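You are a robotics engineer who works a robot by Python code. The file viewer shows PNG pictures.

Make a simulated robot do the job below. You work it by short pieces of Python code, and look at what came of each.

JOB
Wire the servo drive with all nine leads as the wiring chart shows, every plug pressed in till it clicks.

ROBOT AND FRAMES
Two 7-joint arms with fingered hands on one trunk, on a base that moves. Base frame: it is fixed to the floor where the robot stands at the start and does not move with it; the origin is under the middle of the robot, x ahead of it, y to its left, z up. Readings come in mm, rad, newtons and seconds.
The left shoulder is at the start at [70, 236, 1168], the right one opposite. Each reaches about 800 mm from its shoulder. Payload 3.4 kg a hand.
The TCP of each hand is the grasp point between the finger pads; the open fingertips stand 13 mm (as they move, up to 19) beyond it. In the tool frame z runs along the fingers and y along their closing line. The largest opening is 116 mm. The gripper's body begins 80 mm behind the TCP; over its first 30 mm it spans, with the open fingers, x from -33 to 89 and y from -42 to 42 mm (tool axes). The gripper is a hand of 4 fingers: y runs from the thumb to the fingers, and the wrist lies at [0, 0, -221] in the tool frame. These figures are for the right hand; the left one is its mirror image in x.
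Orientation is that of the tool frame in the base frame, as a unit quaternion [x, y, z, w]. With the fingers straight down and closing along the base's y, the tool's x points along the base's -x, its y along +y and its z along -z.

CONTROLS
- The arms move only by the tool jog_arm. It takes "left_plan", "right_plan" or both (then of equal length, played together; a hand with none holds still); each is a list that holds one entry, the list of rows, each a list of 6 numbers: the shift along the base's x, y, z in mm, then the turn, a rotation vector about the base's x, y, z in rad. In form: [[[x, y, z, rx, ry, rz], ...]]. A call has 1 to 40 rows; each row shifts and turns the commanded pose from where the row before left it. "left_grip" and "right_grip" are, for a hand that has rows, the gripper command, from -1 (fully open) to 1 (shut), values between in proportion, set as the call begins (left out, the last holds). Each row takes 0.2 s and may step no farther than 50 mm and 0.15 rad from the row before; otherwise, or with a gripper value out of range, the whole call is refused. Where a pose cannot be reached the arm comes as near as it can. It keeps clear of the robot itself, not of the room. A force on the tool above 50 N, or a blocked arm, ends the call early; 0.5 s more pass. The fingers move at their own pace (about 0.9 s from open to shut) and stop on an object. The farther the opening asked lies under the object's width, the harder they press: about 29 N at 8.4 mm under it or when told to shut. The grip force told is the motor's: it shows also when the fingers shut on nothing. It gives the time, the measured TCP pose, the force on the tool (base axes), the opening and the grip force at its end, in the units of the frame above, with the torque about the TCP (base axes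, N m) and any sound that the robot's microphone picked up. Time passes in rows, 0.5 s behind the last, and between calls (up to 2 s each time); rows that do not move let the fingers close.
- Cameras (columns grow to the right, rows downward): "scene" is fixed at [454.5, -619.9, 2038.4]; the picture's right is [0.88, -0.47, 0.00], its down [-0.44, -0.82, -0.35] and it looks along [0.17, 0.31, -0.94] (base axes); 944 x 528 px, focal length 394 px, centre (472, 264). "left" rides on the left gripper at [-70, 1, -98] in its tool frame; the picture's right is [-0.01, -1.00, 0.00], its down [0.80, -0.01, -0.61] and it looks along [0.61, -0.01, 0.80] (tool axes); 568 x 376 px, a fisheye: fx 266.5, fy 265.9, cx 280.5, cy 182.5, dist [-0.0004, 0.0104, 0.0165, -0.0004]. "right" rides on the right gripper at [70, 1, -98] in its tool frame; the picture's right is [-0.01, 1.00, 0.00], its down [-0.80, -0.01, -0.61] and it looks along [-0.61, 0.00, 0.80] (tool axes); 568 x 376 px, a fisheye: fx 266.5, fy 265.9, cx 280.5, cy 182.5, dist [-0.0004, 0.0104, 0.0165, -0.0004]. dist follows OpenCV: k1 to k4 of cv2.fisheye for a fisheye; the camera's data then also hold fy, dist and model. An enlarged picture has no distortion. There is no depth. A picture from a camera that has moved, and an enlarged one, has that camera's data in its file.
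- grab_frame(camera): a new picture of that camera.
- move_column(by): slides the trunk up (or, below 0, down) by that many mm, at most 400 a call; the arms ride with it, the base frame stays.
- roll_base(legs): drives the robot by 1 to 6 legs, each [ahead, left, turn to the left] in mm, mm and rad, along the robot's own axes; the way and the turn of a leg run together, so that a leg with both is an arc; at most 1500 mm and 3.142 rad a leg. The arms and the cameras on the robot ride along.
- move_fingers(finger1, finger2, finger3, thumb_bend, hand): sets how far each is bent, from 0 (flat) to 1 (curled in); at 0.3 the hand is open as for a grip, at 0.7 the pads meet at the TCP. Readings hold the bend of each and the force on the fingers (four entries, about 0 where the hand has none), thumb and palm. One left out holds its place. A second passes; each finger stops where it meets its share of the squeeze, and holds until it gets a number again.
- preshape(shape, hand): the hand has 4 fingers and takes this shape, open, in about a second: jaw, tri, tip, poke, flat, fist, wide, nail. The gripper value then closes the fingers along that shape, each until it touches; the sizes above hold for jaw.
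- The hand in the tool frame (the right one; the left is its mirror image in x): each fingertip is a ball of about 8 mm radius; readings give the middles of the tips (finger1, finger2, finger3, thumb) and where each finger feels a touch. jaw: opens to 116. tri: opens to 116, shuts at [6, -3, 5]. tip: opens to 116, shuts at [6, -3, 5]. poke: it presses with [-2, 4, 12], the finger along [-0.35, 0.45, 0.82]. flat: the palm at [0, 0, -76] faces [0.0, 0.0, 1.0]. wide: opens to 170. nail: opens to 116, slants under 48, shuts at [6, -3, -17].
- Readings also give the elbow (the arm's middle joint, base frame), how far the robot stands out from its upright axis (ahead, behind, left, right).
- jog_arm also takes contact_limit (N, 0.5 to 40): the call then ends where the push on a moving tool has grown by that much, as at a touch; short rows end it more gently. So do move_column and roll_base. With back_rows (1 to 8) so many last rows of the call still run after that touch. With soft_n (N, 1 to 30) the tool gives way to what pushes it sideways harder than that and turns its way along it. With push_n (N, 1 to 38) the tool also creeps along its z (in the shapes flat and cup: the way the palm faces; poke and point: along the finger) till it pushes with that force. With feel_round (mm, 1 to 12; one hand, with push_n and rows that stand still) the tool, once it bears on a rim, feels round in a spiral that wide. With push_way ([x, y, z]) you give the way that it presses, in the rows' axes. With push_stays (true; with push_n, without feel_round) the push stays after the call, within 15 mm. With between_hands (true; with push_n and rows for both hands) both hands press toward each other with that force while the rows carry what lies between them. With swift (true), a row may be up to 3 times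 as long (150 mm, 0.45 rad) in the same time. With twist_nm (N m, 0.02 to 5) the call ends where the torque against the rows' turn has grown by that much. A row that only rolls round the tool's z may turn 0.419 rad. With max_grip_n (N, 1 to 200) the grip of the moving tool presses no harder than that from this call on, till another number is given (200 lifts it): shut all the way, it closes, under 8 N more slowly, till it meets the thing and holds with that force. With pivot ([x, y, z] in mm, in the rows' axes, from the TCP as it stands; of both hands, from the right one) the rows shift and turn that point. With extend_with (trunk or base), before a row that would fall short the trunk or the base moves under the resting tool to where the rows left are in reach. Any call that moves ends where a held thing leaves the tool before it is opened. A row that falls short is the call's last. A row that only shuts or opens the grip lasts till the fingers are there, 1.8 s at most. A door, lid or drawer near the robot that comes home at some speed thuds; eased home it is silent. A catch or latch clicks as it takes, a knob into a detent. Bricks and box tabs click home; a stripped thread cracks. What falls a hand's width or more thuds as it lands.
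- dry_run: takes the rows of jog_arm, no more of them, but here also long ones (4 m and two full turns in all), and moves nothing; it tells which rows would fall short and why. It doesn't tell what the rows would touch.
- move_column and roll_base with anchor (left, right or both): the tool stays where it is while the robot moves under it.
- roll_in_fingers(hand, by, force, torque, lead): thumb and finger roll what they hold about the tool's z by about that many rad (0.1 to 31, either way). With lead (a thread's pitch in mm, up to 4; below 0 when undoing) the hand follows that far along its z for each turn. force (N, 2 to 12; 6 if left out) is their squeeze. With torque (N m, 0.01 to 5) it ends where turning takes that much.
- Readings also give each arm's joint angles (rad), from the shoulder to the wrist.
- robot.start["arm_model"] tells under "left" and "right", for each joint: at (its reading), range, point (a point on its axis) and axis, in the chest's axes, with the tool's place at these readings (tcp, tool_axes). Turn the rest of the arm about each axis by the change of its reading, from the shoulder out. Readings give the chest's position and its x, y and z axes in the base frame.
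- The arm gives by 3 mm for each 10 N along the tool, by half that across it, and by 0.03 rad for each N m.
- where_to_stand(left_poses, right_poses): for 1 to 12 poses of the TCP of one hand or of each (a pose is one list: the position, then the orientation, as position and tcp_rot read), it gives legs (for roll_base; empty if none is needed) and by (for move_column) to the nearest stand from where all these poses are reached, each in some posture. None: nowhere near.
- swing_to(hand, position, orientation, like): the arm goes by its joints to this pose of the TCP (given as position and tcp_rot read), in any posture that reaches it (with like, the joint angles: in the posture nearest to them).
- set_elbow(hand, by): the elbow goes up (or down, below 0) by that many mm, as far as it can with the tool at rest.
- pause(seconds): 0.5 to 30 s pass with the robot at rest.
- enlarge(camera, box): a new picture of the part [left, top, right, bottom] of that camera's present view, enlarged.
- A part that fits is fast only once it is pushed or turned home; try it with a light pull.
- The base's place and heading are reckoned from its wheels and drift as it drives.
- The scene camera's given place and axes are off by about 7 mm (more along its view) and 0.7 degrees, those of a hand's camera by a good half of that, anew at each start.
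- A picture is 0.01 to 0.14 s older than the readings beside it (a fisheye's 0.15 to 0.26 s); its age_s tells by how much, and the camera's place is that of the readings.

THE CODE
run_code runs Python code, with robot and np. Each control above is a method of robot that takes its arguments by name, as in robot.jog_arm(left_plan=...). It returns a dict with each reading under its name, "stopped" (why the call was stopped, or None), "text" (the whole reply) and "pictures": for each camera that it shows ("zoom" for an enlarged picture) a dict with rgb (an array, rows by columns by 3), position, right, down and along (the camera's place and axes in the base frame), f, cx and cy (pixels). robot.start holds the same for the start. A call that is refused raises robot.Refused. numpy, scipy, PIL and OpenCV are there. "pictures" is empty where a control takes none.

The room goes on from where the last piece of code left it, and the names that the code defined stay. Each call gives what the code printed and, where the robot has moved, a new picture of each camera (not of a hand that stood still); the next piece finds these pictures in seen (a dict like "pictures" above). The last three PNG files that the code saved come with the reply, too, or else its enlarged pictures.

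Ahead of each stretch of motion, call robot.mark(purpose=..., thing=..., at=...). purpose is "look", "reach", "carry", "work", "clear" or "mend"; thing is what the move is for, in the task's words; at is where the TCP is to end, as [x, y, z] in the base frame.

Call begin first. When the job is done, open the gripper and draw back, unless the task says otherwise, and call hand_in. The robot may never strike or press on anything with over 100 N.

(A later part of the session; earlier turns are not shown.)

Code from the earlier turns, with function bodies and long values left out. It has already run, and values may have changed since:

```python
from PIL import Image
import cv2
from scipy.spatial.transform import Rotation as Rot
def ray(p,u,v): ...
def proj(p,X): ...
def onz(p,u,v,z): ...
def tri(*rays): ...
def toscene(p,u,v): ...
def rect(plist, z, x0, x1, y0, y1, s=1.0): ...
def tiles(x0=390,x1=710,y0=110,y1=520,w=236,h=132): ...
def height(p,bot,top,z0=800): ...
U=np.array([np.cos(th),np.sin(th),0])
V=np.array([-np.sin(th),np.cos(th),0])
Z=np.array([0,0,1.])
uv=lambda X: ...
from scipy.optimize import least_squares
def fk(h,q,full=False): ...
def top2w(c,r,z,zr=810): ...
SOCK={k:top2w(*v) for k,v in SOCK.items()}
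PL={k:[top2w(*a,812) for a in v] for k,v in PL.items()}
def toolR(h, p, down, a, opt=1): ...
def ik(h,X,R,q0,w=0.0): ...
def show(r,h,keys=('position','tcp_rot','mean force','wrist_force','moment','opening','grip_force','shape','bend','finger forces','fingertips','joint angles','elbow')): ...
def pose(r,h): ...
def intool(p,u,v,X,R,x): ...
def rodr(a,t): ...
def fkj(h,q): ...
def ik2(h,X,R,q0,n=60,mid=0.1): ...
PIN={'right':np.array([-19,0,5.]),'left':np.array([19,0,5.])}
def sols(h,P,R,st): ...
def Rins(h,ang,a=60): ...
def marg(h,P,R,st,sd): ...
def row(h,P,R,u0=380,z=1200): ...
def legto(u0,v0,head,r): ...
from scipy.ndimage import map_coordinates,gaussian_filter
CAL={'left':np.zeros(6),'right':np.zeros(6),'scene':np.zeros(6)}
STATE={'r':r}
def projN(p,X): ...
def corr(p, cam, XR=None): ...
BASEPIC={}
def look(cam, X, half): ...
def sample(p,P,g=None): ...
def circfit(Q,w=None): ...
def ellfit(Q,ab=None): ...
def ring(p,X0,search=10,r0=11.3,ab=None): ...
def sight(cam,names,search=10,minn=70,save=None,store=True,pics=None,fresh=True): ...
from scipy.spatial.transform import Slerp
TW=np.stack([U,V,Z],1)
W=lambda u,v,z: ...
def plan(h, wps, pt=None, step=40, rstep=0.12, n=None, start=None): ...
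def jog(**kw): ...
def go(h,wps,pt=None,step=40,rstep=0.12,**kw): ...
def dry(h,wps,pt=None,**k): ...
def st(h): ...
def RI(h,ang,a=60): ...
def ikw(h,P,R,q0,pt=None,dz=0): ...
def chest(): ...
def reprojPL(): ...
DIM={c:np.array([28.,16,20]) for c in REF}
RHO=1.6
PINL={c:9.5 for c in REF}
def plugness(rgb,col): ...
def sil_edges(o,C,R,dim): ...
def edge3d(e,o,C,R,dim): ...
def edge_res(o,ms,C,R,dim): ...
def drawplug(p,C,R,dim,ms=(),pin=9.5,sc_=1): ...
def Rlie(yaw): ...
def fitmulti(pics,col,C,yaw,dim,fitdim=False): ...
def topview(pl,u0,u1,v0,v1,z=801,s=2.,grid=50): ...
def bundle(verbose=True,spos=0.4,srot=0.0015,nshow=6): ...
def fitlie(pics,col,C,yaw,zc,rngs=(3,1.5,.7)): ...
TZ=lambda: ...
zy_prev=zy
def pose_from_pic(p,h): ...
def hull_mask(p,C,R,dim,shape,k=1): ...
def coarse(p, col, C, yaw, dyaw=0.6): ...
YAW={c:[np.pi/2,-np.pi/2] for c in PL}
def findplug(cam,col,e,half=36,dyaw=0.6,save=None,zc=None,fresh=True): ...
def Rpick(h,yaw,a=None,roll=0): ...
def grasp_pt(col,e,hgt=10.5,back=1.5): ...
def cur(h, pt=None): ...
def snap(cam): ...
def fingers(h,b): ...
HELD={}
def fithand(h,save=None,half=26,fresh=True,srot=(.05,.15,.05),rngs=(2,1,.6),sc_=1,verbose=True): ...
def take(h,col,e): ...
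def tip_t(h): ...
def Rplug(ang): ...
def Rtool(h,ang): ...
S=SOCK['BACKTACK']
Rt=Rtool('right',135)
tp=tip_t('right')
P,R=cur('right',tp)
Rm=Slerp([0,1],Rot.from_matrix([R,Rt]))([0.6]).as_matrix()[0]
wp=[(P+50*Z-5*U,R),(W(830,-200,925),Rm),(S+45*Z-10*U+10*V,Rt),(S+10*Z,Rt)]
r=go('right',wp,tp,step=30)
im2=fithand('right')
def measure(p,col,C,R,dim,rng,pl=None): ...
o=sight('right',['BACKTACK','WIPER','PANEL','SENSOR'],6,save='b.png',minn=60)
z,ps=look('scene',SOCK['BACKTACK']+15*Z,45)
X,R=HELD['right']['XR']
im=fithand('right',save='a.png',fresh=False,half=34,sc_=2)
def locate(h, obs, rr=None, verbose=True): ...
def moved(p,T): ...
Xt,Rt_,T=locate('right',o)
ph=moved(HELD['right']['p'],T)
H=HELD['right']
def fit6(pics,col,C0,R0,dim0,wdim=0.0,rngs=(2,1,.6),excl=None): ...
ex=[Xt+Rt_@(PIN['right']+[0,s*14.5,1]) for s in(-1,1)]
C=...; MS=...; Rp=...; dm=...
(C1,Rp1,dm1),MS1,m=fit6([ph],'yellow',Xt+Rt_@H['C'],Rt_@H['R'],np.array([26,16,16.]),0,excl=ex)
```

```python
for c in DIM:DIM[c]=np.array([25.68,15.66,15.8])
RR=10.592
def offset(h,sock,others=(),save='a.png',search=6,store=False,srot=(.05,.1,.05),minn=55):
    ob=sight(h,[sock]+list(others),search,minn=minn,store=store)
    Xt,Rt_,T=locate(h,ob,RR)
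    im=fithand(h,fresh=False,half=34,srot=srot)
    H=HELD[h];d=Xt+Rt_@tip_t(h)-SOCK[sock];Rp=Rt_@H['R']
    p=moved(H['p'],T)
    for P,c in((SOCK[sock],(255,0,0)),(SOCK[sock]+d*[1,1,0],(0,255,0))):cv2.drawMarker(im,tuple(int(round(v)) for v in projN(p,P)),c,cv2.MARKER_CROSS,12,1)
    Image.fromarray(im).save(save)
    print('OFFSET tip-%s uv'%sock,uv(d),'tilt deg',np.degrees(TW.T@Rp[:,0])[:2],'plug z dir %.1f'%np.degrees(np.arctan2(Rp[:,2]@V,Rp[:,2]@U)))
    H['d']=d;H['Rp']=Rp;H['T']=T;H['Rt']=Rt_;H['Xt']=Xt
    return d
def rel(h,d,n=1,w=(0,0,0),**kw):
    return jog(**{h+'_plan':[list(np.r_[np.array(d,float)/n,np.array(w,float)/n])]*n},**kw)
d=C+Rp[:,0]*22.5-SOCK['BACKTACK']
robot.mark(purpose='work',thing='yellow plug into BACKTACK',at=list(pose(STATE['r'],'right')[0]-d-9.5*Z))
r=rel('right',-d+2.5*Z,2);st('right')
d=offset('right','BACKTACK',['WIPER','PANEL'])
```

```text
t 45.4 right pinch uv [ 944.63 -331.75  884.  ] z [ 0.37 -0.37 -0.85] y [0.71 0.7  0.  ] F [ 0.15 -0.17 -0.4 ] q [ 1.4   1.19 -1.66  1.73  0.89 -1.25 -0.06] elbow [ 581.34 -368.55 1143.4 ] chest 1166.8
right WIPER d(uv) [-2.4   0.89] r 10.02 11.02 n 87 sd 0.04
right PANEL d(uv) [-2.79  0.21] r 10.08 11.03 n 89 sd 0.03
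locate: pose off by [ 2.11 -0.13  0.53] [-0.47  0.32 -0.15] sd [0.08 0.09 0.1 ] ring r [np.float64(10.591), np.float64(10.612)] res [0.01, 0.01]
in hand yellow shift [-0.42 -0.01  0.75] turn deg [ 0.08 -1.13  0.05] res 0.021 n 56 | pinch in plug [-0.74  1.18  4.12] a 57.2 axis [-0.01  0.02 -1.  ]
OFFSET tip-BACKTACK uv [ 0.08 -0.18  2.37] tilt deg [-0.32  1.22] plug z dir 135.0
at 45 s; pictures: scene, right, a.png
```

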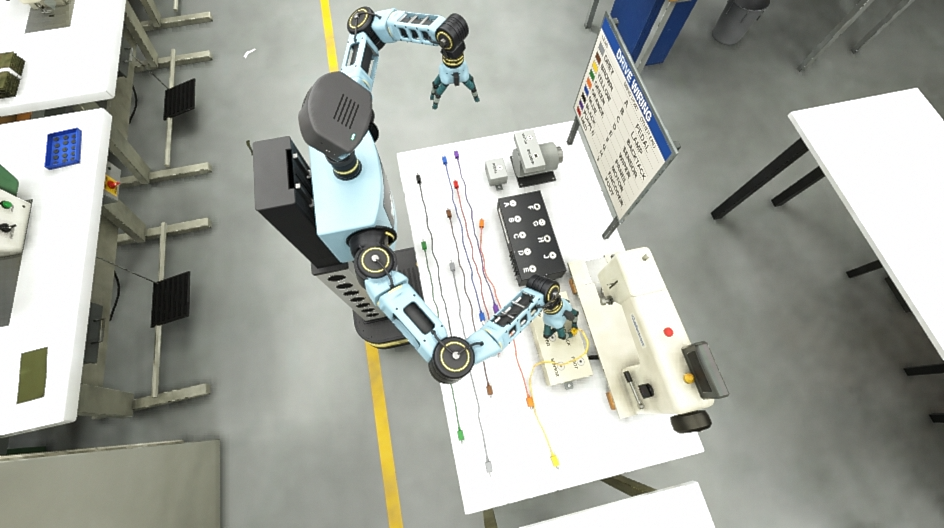

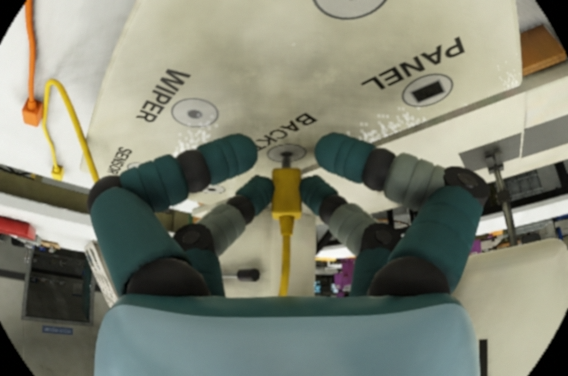

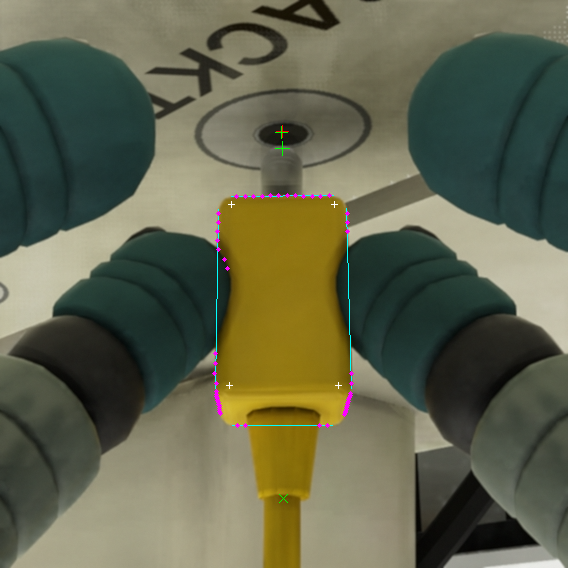

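```python
r=rel('right',-16*Z,8,contact_limit=12);st('right');print(r['right_finger forces'],r['right_fingertips'][1:3],r['right_moment'])
d=offset('right','BACKTACK',['WIPER','PANEL'])
```

```text
t 47.5 right pinch uv [ 943.55 -331.2   870.54] z [ 0.37 -0.37 -0.85] y [0.71 0.71 0.  ] F [1.31 0.88 6.7 ] q [ 1.36  1.17 -1.67  1.71  0.87 -1.22 -0.04] elbow [ 582.5  -369.37 1136.9 ] chest 1166.9
[2.7, 8.1, 7.7, 0.0, 1.2, 0.1] [[-19.0, 12.5, 4.8], [-19.1, -10.8, 5.2]] [0.08, 0.0, -0.03]
right PANEL d(uv) [-6.02  0.19] r 9.60 10.56 n 88 sd 0.04
locate: pose off by [1.09 0.4  2.79] [ 0.11 -0.03 -0.04] sd [0.29 0.14 0.22] ring r [np.float64(10.591)] res [0.0]
in hand yellow shift [-3.5  -1.37  1.57] turn deg [-0.69 31.16 -5.39] res 0.165 n 49 | pinch in plug [2.92 2.9  4.57] a 84.0 axis [ 0.43 -0.28 -0.86]
OFFSET tip-BACKTACK uv [ 9.12 -3.84 -2.75] tilt deg [ 24.41 -16.07] plug z dir 133.9
at 48 s; pictures: scene, right, a.png
```

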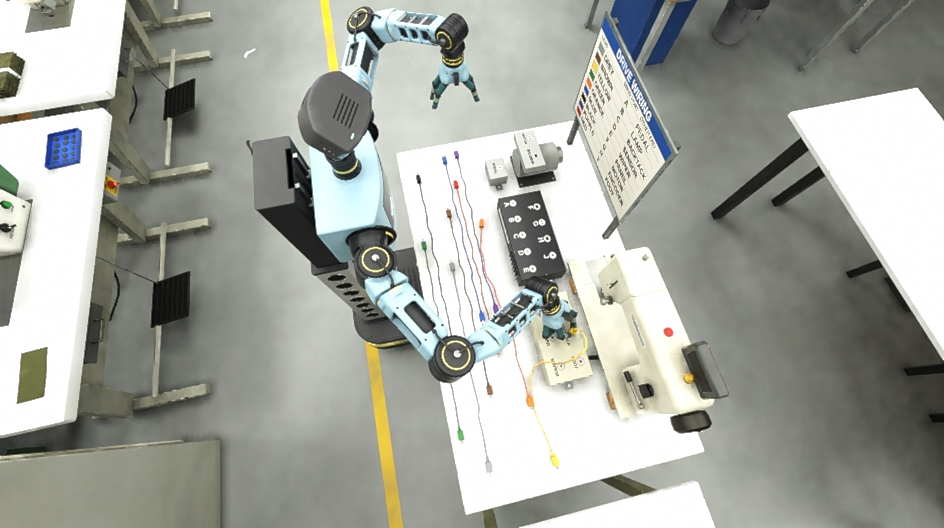

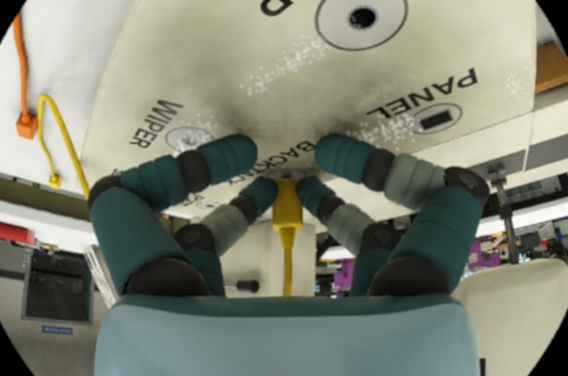

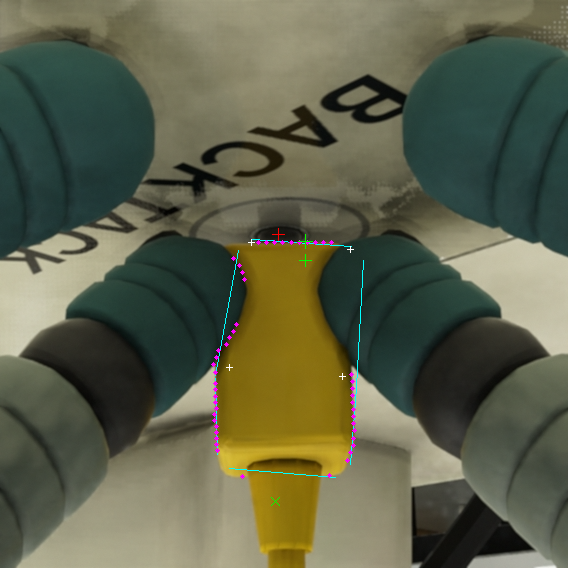

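```python
print(STATE['r']['text'])
snap('scene');z,ps=look('scene',SOCK['BACKTACK']+15*Z,45)
Rp0=Rplug(135);C0=SOCK['BACKTACK']+(12.84+5)*Z
Image.fromarray(drawplug(ps,C0,Rp0,DIM['yellow'])).save('c.png')
H=HELD['right'];ph=moved(H['p'],H['T'])
Image.fromarray(drawplug(ph,C0,Rp0,DIM['yellow'],sc_=2)).save('b.png')
```

```text
time: 47.5
left_position: [842.0, 204.6, 1074.7]
left_tcp_rot: [-0.606, 0.796, 0.0, -0.002]
left_wrist_force: [-0.4, -0.2, -0.1]
left_moment: [0.01, -0.01, -0.02]
left_opening: 115.9
left_grip_force: 0.0
left_shape: tip
left_bend: [0.3, 0.3, 0.3, 0.3]
left_finger forces: [0.0, 0.0, 0.0, 0.0, 0.0, 0.1]
left_fingertips: [[-19.2, 66.0, 5.0], [18.9, 66.4, 4.9], [19.3, -65.9, 5.0], [-18.9, -66.1, 5.3]]
left_joint angles: [1.834, 1.351, -1.414, 2.11, -1.295, 1.892, 0.808]
left_elbow: [683.1, 439.7, 1192.7]
right_position: [812.5, -553.5, 864.8]
right_tcp_rot: [0.485, 0.83, -0.136, 0.237]
right_wrist_force: [1.5, 0.5, 6.7]
right_moment: [0.08, 0.0, -0.03]
right_opening: 22.2
right_grip_force: 10.1
right_shape: fingers
right_bend: [0.68, 0.67, 0.68, 0.48]
right_finger forces: [2.7, 8.1, 7.7, 0.0, 1.2, 0.1]
right_fingertips: [[19.8, 19.1, -17.5], [-19.0, 12.5, 4.8], [-19.1, -10.8, 5.2], [18.7, -19.4, -18.6]]
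right_touch: [[22.9, 17.0, -8.7], [-19.6, 8.9, 5.3], [-18.6, -7.3, 5.0], [23.1, -15.9, -9.3]]
right_joint angles: [1.365, 1.173, -1.665, 1.714, 0.871, -1.22, -0.042]
right_elbow: [463.5, -510.8, 1136.9]
right joints allow a turn about the tool's z of: [3.142, -2.967]
trunk travel left (down, up): [-673.0, 267.0]
robot x, y, heading: [405.7, 3.6, -0.269]
stands out: [589.0, 263.0, 564.0, 541.0]
chest position: [402.6, 4.6, 1166.9]
chest axes: [[0.9639, -0.2664, -0.0015], [0.2664, 0.9639, -0.0009], [0.0016, 0.0004, 1.0]]
at 48 s; pictures: c.png, b.png
```

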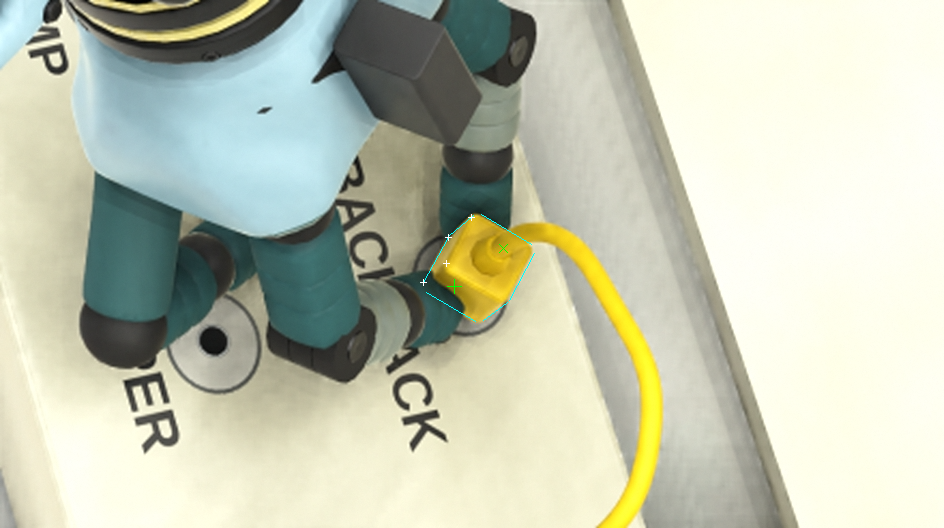

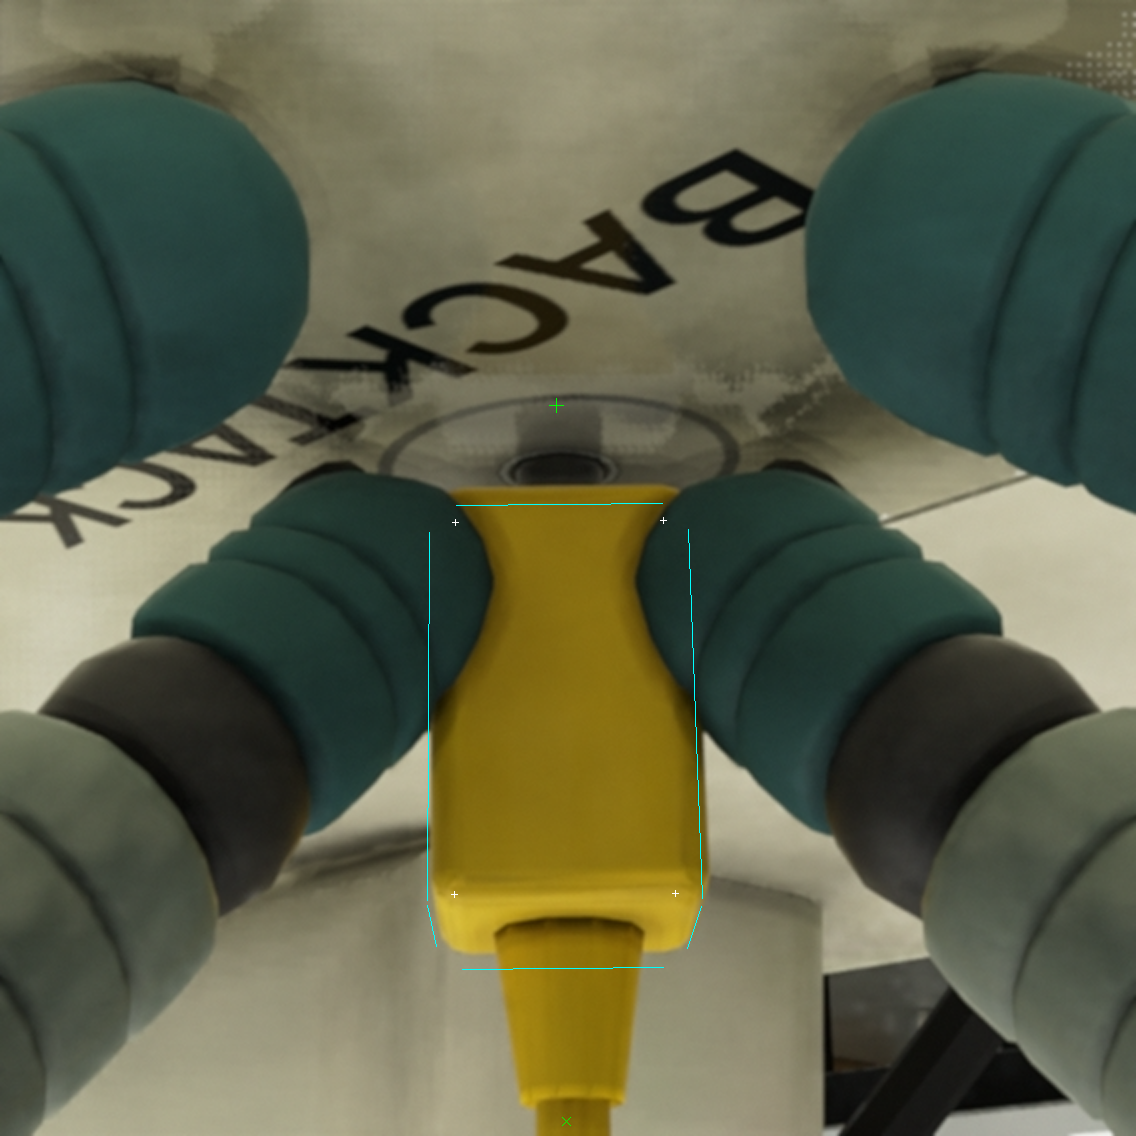

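```python
h='right';S=SOCK['BACKTACK']
robot.mark(purpose='work',thing='yellow plug into BACKTACK',at=list(pose(STATE['r'],h)[0]+20*Z))
Ptrue=HELD[h]['Xt']+HELD[h]['Rt']@PIN[h];print('pinch rel socket',uv(Ptrue-S))
r=fingers(h,0.615)
dd=S+39*Z-Ptrue;print(uv(dd))
r=rel(h,dd,3,contact_limit=6);st(h)
ob=sight(h,['WIPER','PANEL'],6,store=False);Xt,Rt_,T=locate(h,ob,RR);print('pinch rel socket',uv(Xt+Rt_@PIN[h]-S))
z,p=look(h,S+20*Z,36);p=moved(p,T)
(C,Rp,dm),MS,m=fit6([p],'yellow',S+(12.84+3.8)*Z,Rplug(135),DIM['yellow']);print('front-sock',uv(C+Rp[:,0]*12.84-S),TW.T@Rp[:,0],m)
Image.fromarray(drawplug(p,C,Rp,dm,MS[0])).save('a.png')
```

```text
pinch rel socket [-3.86  2.34 11.38]
t 48.4 None ff [4.3, 0.0, 0.0, 0.0, 2.4, 0.1] tips [[-18.9, 22.1, 3.8], [-18.4, -21.8, 4.3]] touch [[22.9, 16.6, -10.2], None, None, [23.0, -16.4, -9.3]] grip 3.6 F [1.54 0.56 6.89]
[ 3.86 -2.34 27.62]
!! stopped in row 2 (right hand): the held thing left the tool; the commanded pose is now the measured one ['stopped in row 2 (right hand): the held thing left the tool; the commanded pose is now the measured one']
t 49.5 right pinch uv [ 943.56 -333.5   874.08] z [ 0.37 -0.37 -0.85] y [0.71 0.71 0.01] F [ 0.12 -0.07  0.  ] q [ 1.37  1.18 -1.66  1.71  0.88 -1.23 -0.05] elbow [ 581.47 -367.9  1134.  ] chest 1167.5
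right PANEL d(uv) [-7.85 -0.18] r 9.34 10.26 n 88 sd 0.03
locate: pose off by [0.36 0.87 4.87] [ 0.18 -0.04 -0.01] sd [0.3  0.14 0.24] ring r [np.float64(10.589)] res [0.0]
pinch rel socket [-3.39 -0.45 18.93]
front-sock [-0.64  0.7   4.48] [ 0.01 -0.02 -1.  ] 0.02598151933490664
at 50 s; pictures: scene, right, a.png
```

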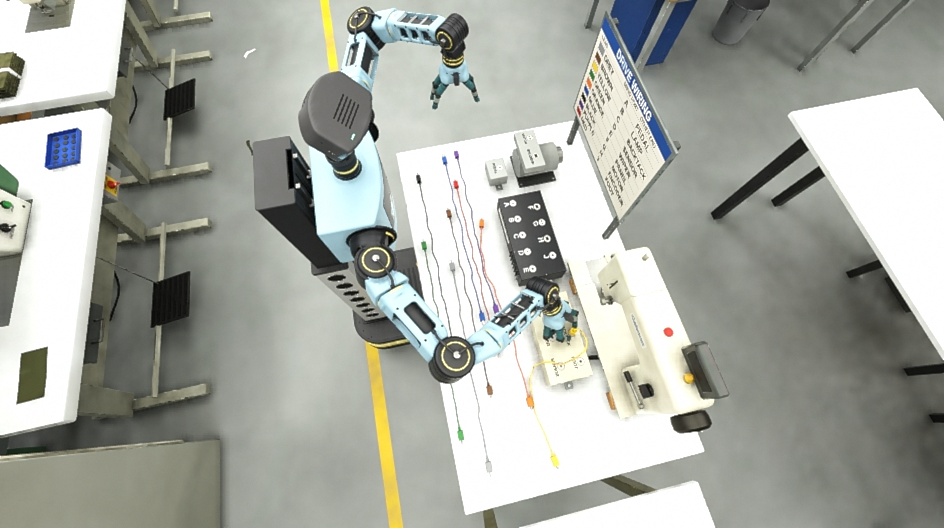

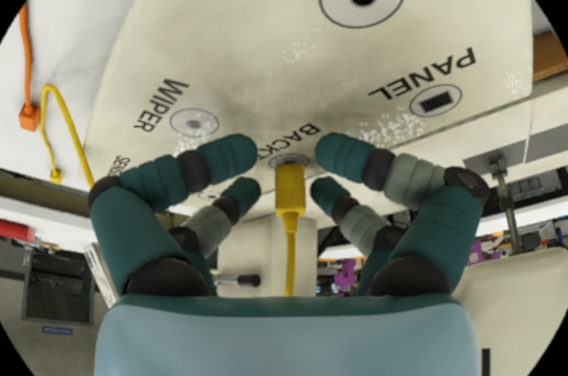

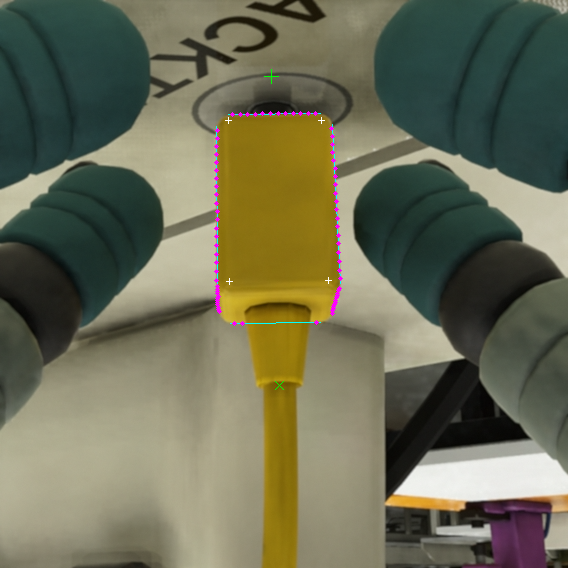

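```python
def where(h,names,**k):
    ob=sight(h,names,9,store=False,minn=55,**k);Xt,Rt_,T=locate(h,ob,RR);return Xt+Rt_@PIN[h],Rt_,T
dd=S+39*Z-(Xt+Rt_@PIN[h])
r=rel(h,dd,2)
Pt,Rt_,T=where(h,['WIPER','PANEL']);print('pinch rel socket',uv(Pt-S))
r=fingers(h,0.685)
Pt,Rt_,T=where(h,['WIPER','PANEL']);print('pinch rel socket',uv(Pt-S))
z,p=look(h,S+24*Z,36);p=moved(p,T)
Image.fromarray(drawplug(p,S+(12.84+4)*Z,Rplug(135),DIM['yellow'])).save('a.png')
```

```text
right WIPER d(uv) [ 1.39 -1.51] r 10.27 11.31 n 90 sd 0.03
right PANEL d(uv) [ 2.35 -0.11] r 10.29 11.29 n 90 sd 0.03
locate: pose off by [-0.78 -0.08 -1.25] [-0.02 -0.   -0.12] sd [0.08 0.09 0.1 ] ring r [np.float64(10.604), np.float64(10.606)] res [0.01, 0.01]
pinch rel socket [-0.99  0.3  31.46]
t 51.6 None ff [0.0, 7.2, 7.4, 0.0, 0.1, 0.0] tips [[-19.4, 11.3, 6.0], [-18.6, -12.0, 4.8]] touch [None, [-17.0, 7.9, 8.4], [-17.4, -7.9, 8.3], None] grip 7.7 F [-0.14 -0.06  1.02]
right WIPER d(uv) [-0.28 -1.38] r 10.14 11.18 n 90 sd 0.02
right PANEL d(uv) [-0.01 -0.98] r 10.14 11.15 n 90 sd 0.02
locate: pose off by [ 0.43  0.92 -0.38] [ 0.14 -0.1   0.13] sd [0.09 0.1  0.1 ] ring r [np.float64(10.597), np.float64(10.587)] res [0.0, 0.0]
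pinch rel socket [-0.68  0.79 34.55]
at 52 s; pictures: scene, right, a.png
```

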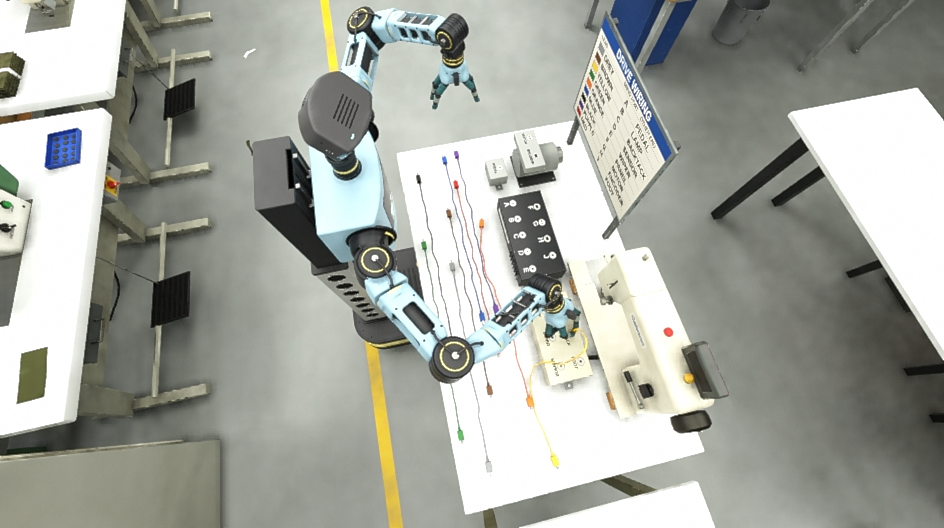

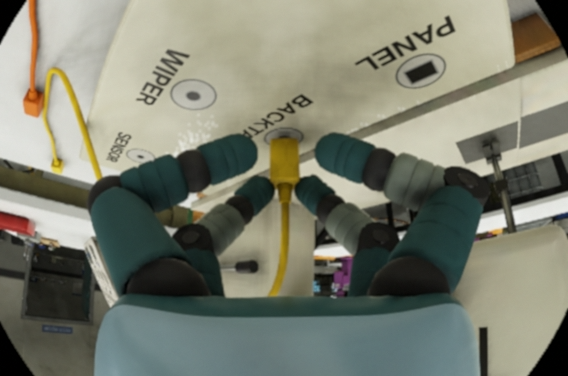

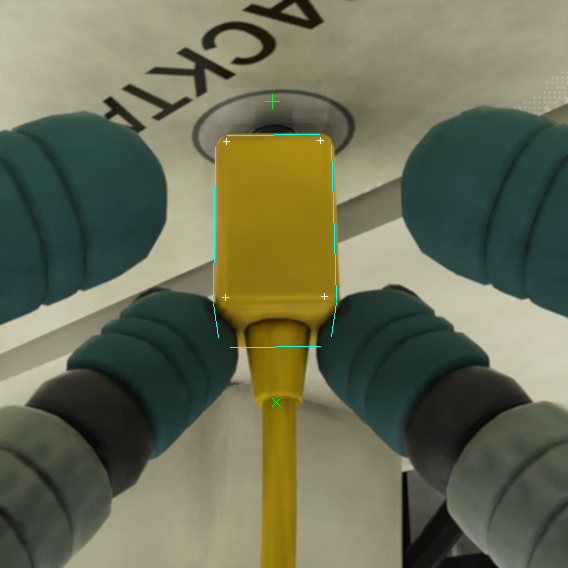

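```python
r=rel(h,-12*Z,8,contact_limit=20);st(h);print(r['right_finger forces'],r['right_fingertips'][1:3],r.get('right_touch'))
Pt,Rt_,T=where(h,['WIPER','PANEL']);print('pinch rel socket',uv(Pt-S))
z,p=look(h,S+20*Z,36);p=moved(p,T)
Image.fromarray(drawplug(p,S+(12.84)*Z,Rplug(135),DIM['yellow'])).save('a.png')
```

```text
!! stopped in row 6 (right hand): the held thing left the tool; the commanded pose is now the measured one ['stopped in row 6 (right hand): the held thing left the tool; the commanded pose is now the measured one']
t 53.1 right pinch uv [ 948.26 -331.8   893.25] z [ 0.38 -0.38 -0.84] y [0.71 0.71 0.  ] F [-1.19  0.92  1.2 ] q [ 1.39  1.18 -1.63  1.73  0.89 -1.27 -0.07] elbow [ 582.71 -369.73 1140.4 ] chest 1167.2
[0.1, 1.0, 1.5, 0.0, 0.0, 0.0] [[-18.7, 11.6, 5.3], [-18.6, -15.7, 7.0]] [None, [-15.7, 7.0, 7.9], [-17.1, -10.3, 10.3], None]
right WIPER d(uv) [-0.72  2.82] r 9.65 10.64 n 90 sd 0.02
right PANEL d(uv) [-3.61 -0.83] r 9.64 10.60 n 90 sd 0.02
locate: pose off by [-0.9   1.36  3.53] [ 0.99 -0.6  -0.89] sd [0.09 0.1  0.1 ] ring r [np.float64(10.595), np.float64(10.59)] res [0.02, 0.02]
pinch rel socket [-1.    2.01 35.34]
at 53 s; pictures: scene, a.png
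```

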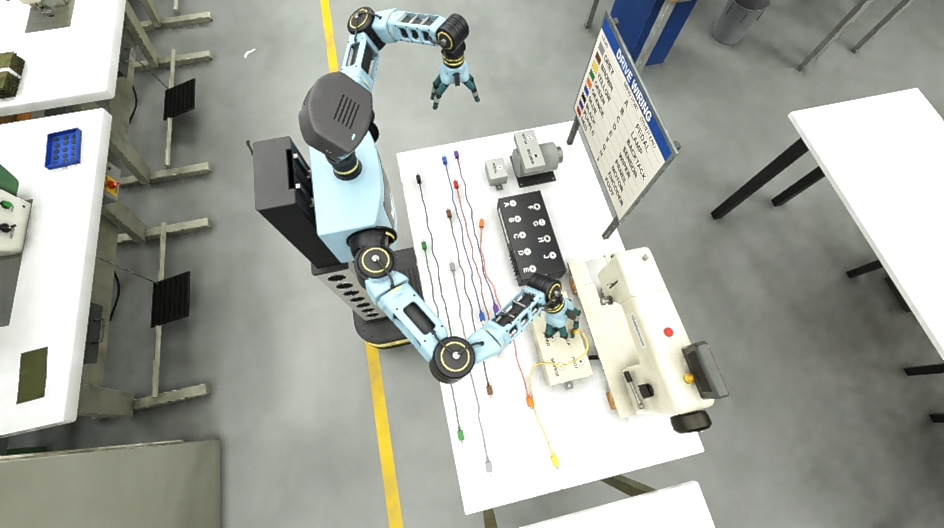

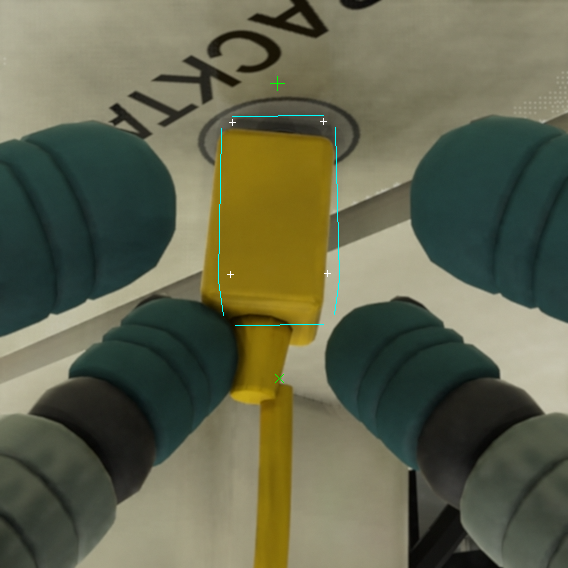

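```python
print(STATE['r']['text'][STATE['r']['text'].find('right_position'):])
r=robot.pause(seconds=0.5);STATE['r']=r;st(h);print(r['right_finger forces'],r['right_fingertips'][1:3],r.get('right_touch'),r['right_bend'],r['text'][-200:])
Pt,Rt_,T=where(h,['WIPER','PANEL']);print('pinch rel socket',uv(Pt-S))
z,p=look(h,S+20*Z,36);p=moved(p,T)
Image.fromarray(drawplug(p,S+(12.84)*Z,Rplug(135),DIM['yellow'])).save('a.png')
snap('scene');z,ps=look('scene',S+15*Z,45);Image.fromarray(drawplug(ps,S+12.84*Z,Rplug(135),DIM['yellow'])).save('b.png')
```

```text
right_position: [816.9, -555.4, 887.3]
right_tcp_rot: [0.484, 0.829, -0.14, 0.241]
right_wrist_force: [-0.9, 1.2, 1.2]
right_moment: [-0.06, -0.01, -0.01]
right_opening: 22.6
right_grip_force: 1.6
right_shape: fingers
right_bend: [0.67, 0.67, 0.64, 0.48]
right_finger forces: [0.1, 1.0, 1.5, 0.0, 0.0, 0.0]
right_fingertips: [[18.7, 19.0, -17.0], [-18.7, 11.6, 5.3], [-18.6, -15.7, 7.0], [19.2, -18.8, -17.6]]
right_touch: [-, [-15.7, 7.0, 7.9], [-17.1, -10.3, 10.3], -]
right_joint angles: [1.391, 1.182, -1.628, 1.73, 0.888, -1.272, -0.073]
right_elbow: [463.6, -511.2, 1140.4]
right joints allow a turn about the tool's z of: [3.142, -2.967]
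trunk travel left (down, up): [-674.0, 266.0]
robot x, y, heading: [405.7, 3.6, -0.269]
stands out: [593.0, 263.0, 563.0, 543.0]
chest position: [402.3, 3.2, 1167.2]
chest axes: [[0.9638, -0.2665, -0.0025], [0.2665, 0.9638, 0.0003], [0.0023, -0.0009, 1.0]]
stopped in row 6 (right hand): the held thing left the tool; the commanded pose is now the measured one
t 53.7 right pinch uv [ 946.31 -332.36  895.13] z [ 0.38 -0.38 -0.85] y [0.71 0.7  0.  ] F [-0.87 -0.48  2.03] q [ 1.39  1.19 -1.63  1.73  0.89 -1.27 -0.07] elbow [ 582.35 -368.07 1139.3 ] chest 1167.5
[0.1, 3.1, 2.5, 0.0, 0.0, 0.1] [[-19.0, 11.6, 6.0], [-18.4, -10.9, 6.0]] [None, [-15.4, 8.0, 10.0], [-16.3, -7.5, 9.3], None] [0.67, 0.67, 0.67, 0.48]  heading: [405.7, 3.6, -0.269]
stands out: [591.0, 263.0, 563.0, 542.0]
chest position: [401.9, 3.9, 1167.5]
chest axes: [[0.9639, -0.2664, -0.0019], [0.2664, 0.9639, -0.0003], [0.0019, -0.0002, 1.0]]
right WIPER d(uv) [-0.73  0.78] r 10.04 11.08 n 90 sd 0.02
right PANEL d(uv) [-1.11  0.35] r 10.05 11.04 n 90 sd 0.02
locate: pose off by [ 0.53 -0.32  0.42] [ 0.29 -0.21 -0.14] sd [0.09 0.1  0.1 ] ring r [np.float64(10.602), np.float64(10.594)] res [0.01, 0.01]
pinch rel socket [-0.85  0.68 34.9 ]
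at 54 s; pictures: scene, a.png, b.png
```

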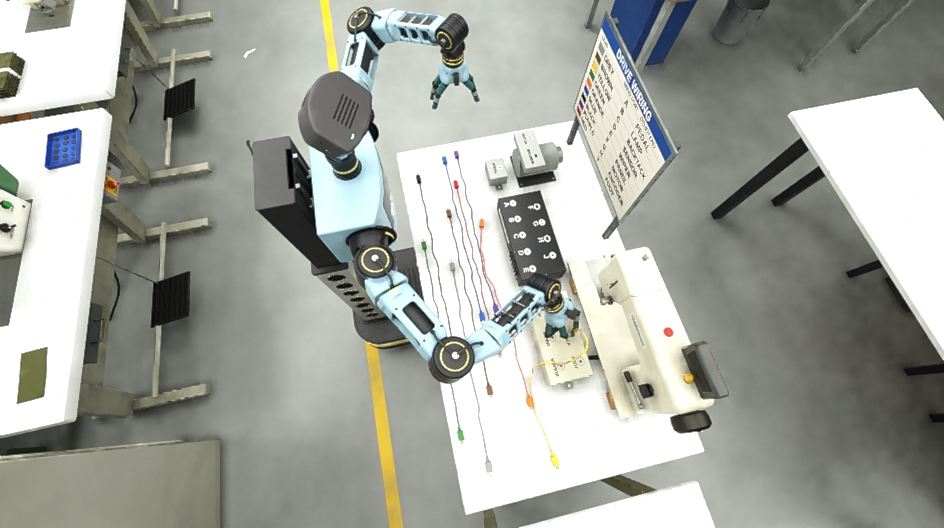

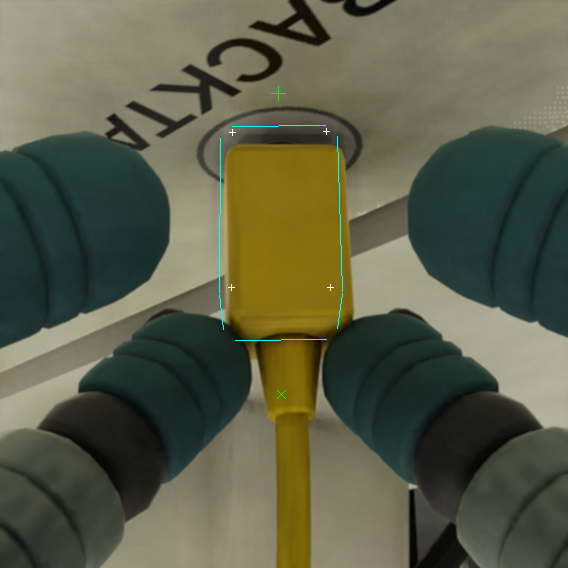

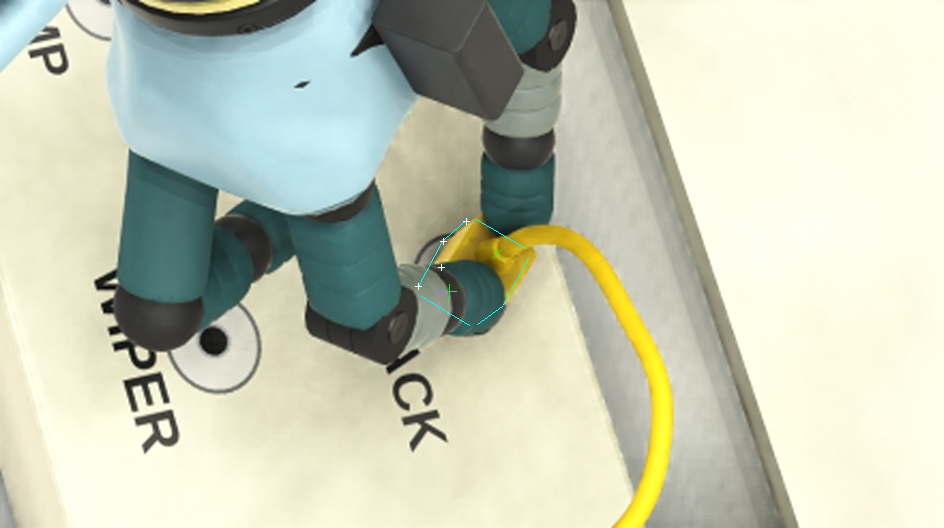

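```python
def still(h,n,**kw):return jog(**{h+'_plan':[[0,0,0,0,0,0]]*n},**kw)
def gap(h,S,names,col,ang,g0,save='a.png',draw_seated=False):
    Pt,Rt_,T=where(h,names)
    z,p=look(h,S+20*Z,36);p=moved(p,T);L=DIM[col][0]/2
    (C,Rp,dm),MS,m=fit6([p],col,S+(L+g0)*Z,Rplug(ang),DIM[col],excl=[Pt+Rt_@[0,s*11,1] for s in(-1,1)],rngs=(3,1.5,.7))
    print('pinch rel socket',uv(Pt-S),'plug front rel socket',uv(C+Rp[:,0]*L-S),'axis',TW.T@Rp[:,0],'res %.3f'%m,len(MS[0]))
    Image.fromarray(drawplug(p,C,Rp,dm,MS[0])).save(save);return Pt
robot.mark(purpose='mend',thing='yellow plug into BACKTACK',at=list(pose(STATE['r'],h)[0]-5*Z))
r=rel(h,6*Z+0.8*U-0.6*V,2)
r=fingers(h,0.70)
Pt=gap(h,S,['WIPER','PANEL'],'yellow',135,3,'b.png')
r=still(h,8,push_n=10,push_way=[0,0,-1]);st(h);print(r['right_finger forces'],r['right_fingertips'][1:3],r.get('right_touch'))
Pt=gap(h,S,['WIPER','PANEL'],'yellow',135,2)
```

```text
!! stopped in row 2 (right hand): the held thing left the tool; the commanded pose is now the measured one ['stopped in row 2 (right hand): the held thing left the tool; the commanded pose is now the measured one']
t 56.2 None ff [0.0, 3.0, 3.7, 0.1, 0.1, 0.0] tips [[-18.5, 8.3, 5.2], [-19.7, -8.4, 5.2]] touch [None, [-18.9, 2.7, 7.8], [-18.5, -2.8, 7.8], None] grip 3.5 F [-0.14  0.38  0.93]
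right WIPER d(uv) [-0.82  1.36] r 9.97 10.98 n 90 sd 0.02
right PANEL d(uv) [-1.52  0.19] r 9.99 10.96 n 90 sd 0.02
locate: pose off by [ 0.36 -0.07  1.1 ] [-0.28  0.22  0.44] sd [0.09 0.1  0.11] ring r [np.float64(10.604), np.float64(10.599)] res [0.01, 0.01]
pinch rel socket [ 0.73  0.57 40.28] plug front rel socket [-0.02 -0.09  2.89] axis [-0.01  0.04 -1.  ] res 0.025 77
t 58.5 right pinch uv [ 947.49 -332.52  896.04] z [ 0.38 -0.38 -0.84] y [0.71 0.7  0.  ] F [-0.56 -0.15  6.08] q [ 1.39  1.18 -1.62  1.73  0.88 -1.27 -0.07] elbow [ 583.13 -367.13 1141.7 ] chest 1167.7
[0.0, 2.6, 10.7, 0.1, 0.0, 0.0] [[-18.9, 12.1, 5.4], [-19.2, -6.0, 5.1]] [None, [-20.4, 6.6, 7.5], [-16.1, -4.3, 9.9], None]
right WIPER d(uv) [-1.24  0.52] r 9.99 10.99 n 90 sd 0.02
right PANEL d(uv) [-2.12 -0.33] r 9.99 10.97 n 90 sd 0.02
locate: pose off by [0.86 0.48 0.91] [ 0.71 -0.49 -0.94] sd [0.09 0.1  0.1 ] ring r [np.float64(10.594), np.float64(10.598)] res [0.01, 0.02]
pinch rel socket [-0.18  0.98 36.26] plug front rel socket [ 0.89 -0.15  1.33] axis [-0.14  0.03 -0.99] res 0.039 59
at 58 s; pictures: scene, b.png, a.png
```

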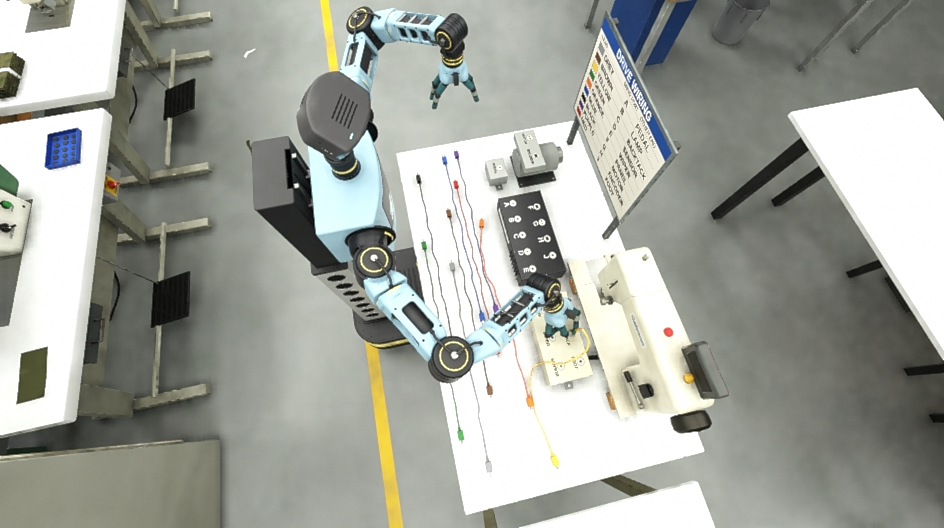

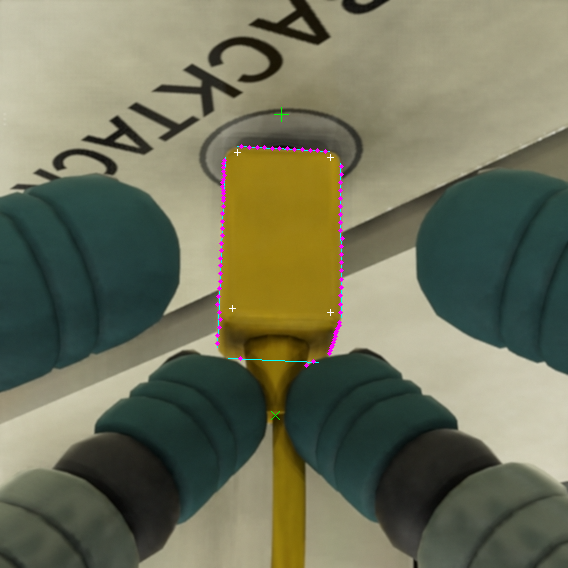

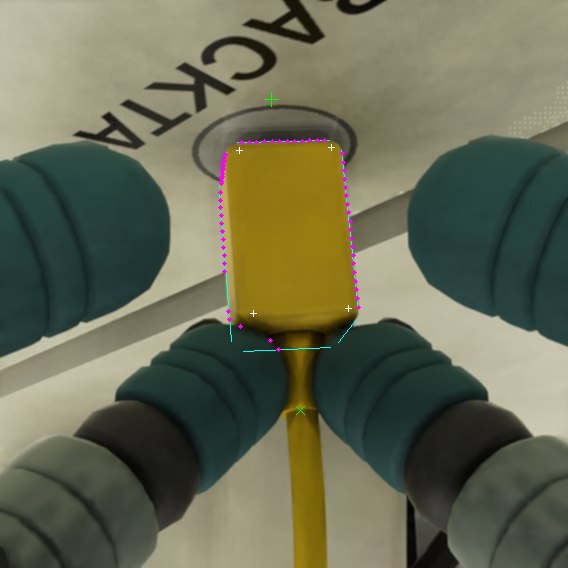

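```python
P,R=cur(h);y=R[:,1]
rows=[list(np.r_[-1.0*y,0,0,0])]*2+[[0,0,0,0,0,0]]*8
r=jog(right_plan=rows,push_n=15,push_way=[0,0,-1]);st(h);print(r['right_finger forces'],r['right_fingertips'][1:3],r.get('right_touch'),r['right_wrist_force'])
Pt=gap(h,S,['WIPER','PANEL'],'yellow',135,1)
```

```text
!! None ['heard: snap']
t 60.7 right pinch uv [ 944.91 -331.67  893.76] z [ 0.39 -0.39 -0.84] y [0.71 0.7  0.  ] F [-1.95  0.72 12.62] q [ 1.38  1.19 -1.62  1.73  0.87 -1.26 -0.06] elbow [ 582.09 -370.11 1136.6 ] chest 1167.4
[0.0, 6.3, 11.2, 0.1, 0.0, 0.0] [[-19.3, 9.1, 5.7], [-19.3, -7.3, 5.8]] [None, [-14.7, 8.6, 11.0], [-16.0, -5.3, 9.5], None] [-4.4, 2.4, 15.9]
right WIPER d(uv) [-0.01  0.54] r 10.13 11.16 n 90 sd 0.03
right PANEL d(uv) [0.17 0.88] r 10.18 11.15 n 90 sd 0.02
locate: pose off by [ 0.18 -0.92 -0.27] [-0.1   0.05 -0.54] sd [0.09 0.1  0.1 ] ring r [np.float64(10.592), np.float64(10.614)] res [0.01, 0.01]
pinch rel socket [-3.34 -0.69 33.61] plug front rel socket [-0.08  0.21 -0.11] axis [-0.05  0.03 -1.  ] res 0.021 48
at 61 s; pictures: scene, a.png
```

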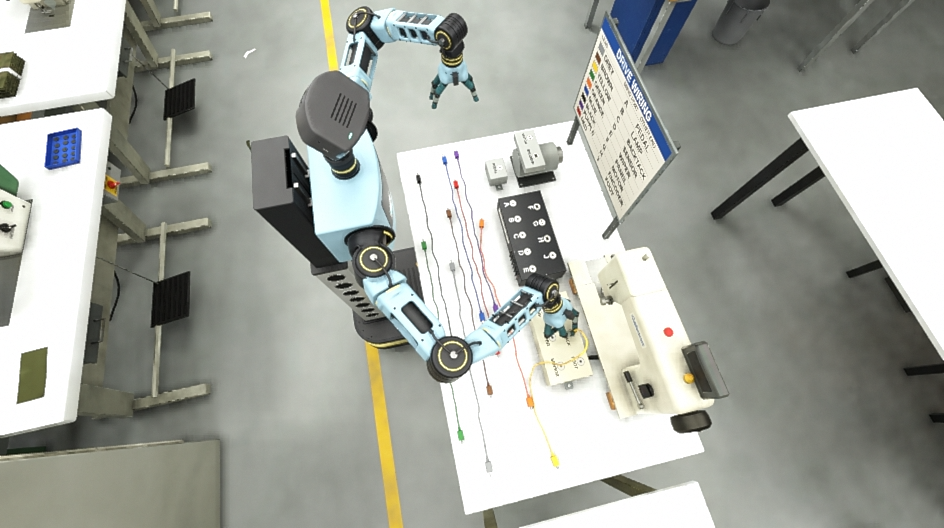

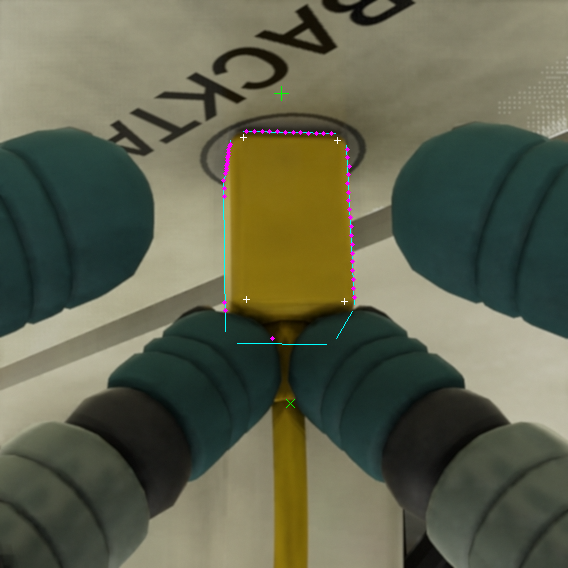

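```python
robot.mark(purpose='work',thing='light pull on the yellow plug',at=list(pose(STATE['r'],h)[0]+8*Z))
r=rel(h,13*Z+2*U,3);st(h);print(r['right_finger forces'],r['right_fingertips'][1:3],r.get('right_touch'))
robot.mark(purpose='clear',thing='yellow plug',at=list(pose(STATE['r'],h)[0]))
r=fingers(h,0.605)
Pt=gap(h,S,['WIPER','PANEL'],'yellow',135,0)
p,im=findplug('scene','yellow',1,half=60,save='b.png')
```

```text
!! stopped in row 3 (right hand): the held thing left the tool; the commanded pose is now the measured one ['stopped in row 3 (right hand): the held thing left the tool; the commanded pose is now the measured one']
t 62.0 right pinch uv [ 946.81 -335.09  896.64] z [ 0.37 -0.38 -0.85] y [0.71 0.7  0.  ] F [-1.39 -0.59  3.2 ] q [ 1.38  1.19 -1.61  1.73  0.9  -1.28 -0.08] elbow [ 580.98 -367.62 1141.3 ] chest 1167.5
[0.0, 0.1, 2.8, 0.0, 0.1, 0.0] [[-18.7, 10.1, 4.5], [-18.5, -8.7, 5.8]] [None, None, [-18.5, -2.4, 6.1], None]
t 62.9 None ff [0.0, 0.1, 0.0, 0.0, 0.1, 0.0] tips [[-19.0, 23.6, 4.8], [-17.9, -21.6, 4.8]] touch None grip 0.0 F [-0.33 -0.43  0.99]
right WIPER d(uv) [-1.33 -0.27] r 10.05 11.08 n 90 sd 0.02
right PANEL d(uv) [-1.31 -0.58] r 10.10 11.08 n 90 sd 0.02
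locate: pose off by [1.22 0.58 0.22] [-0.77  0.54  0.55] sd [0.09 0.1  0.11] ring r [np.float64(10.586), np.float64(10.599)] res [0.01, 0.01]
pinch rel socket [ 0.   -0.52 35.57] plug front rel socket [-0.07  0.34  0.27] axis [-0.02 -0.   -1.  ] res 0.036 59
yellow R scene uv [ 807.42 -659.62  807.58] yaw -83.5 score 0.84 res 0.04 n 78
at 63 s; pictures: scene, a.png, b.png
```

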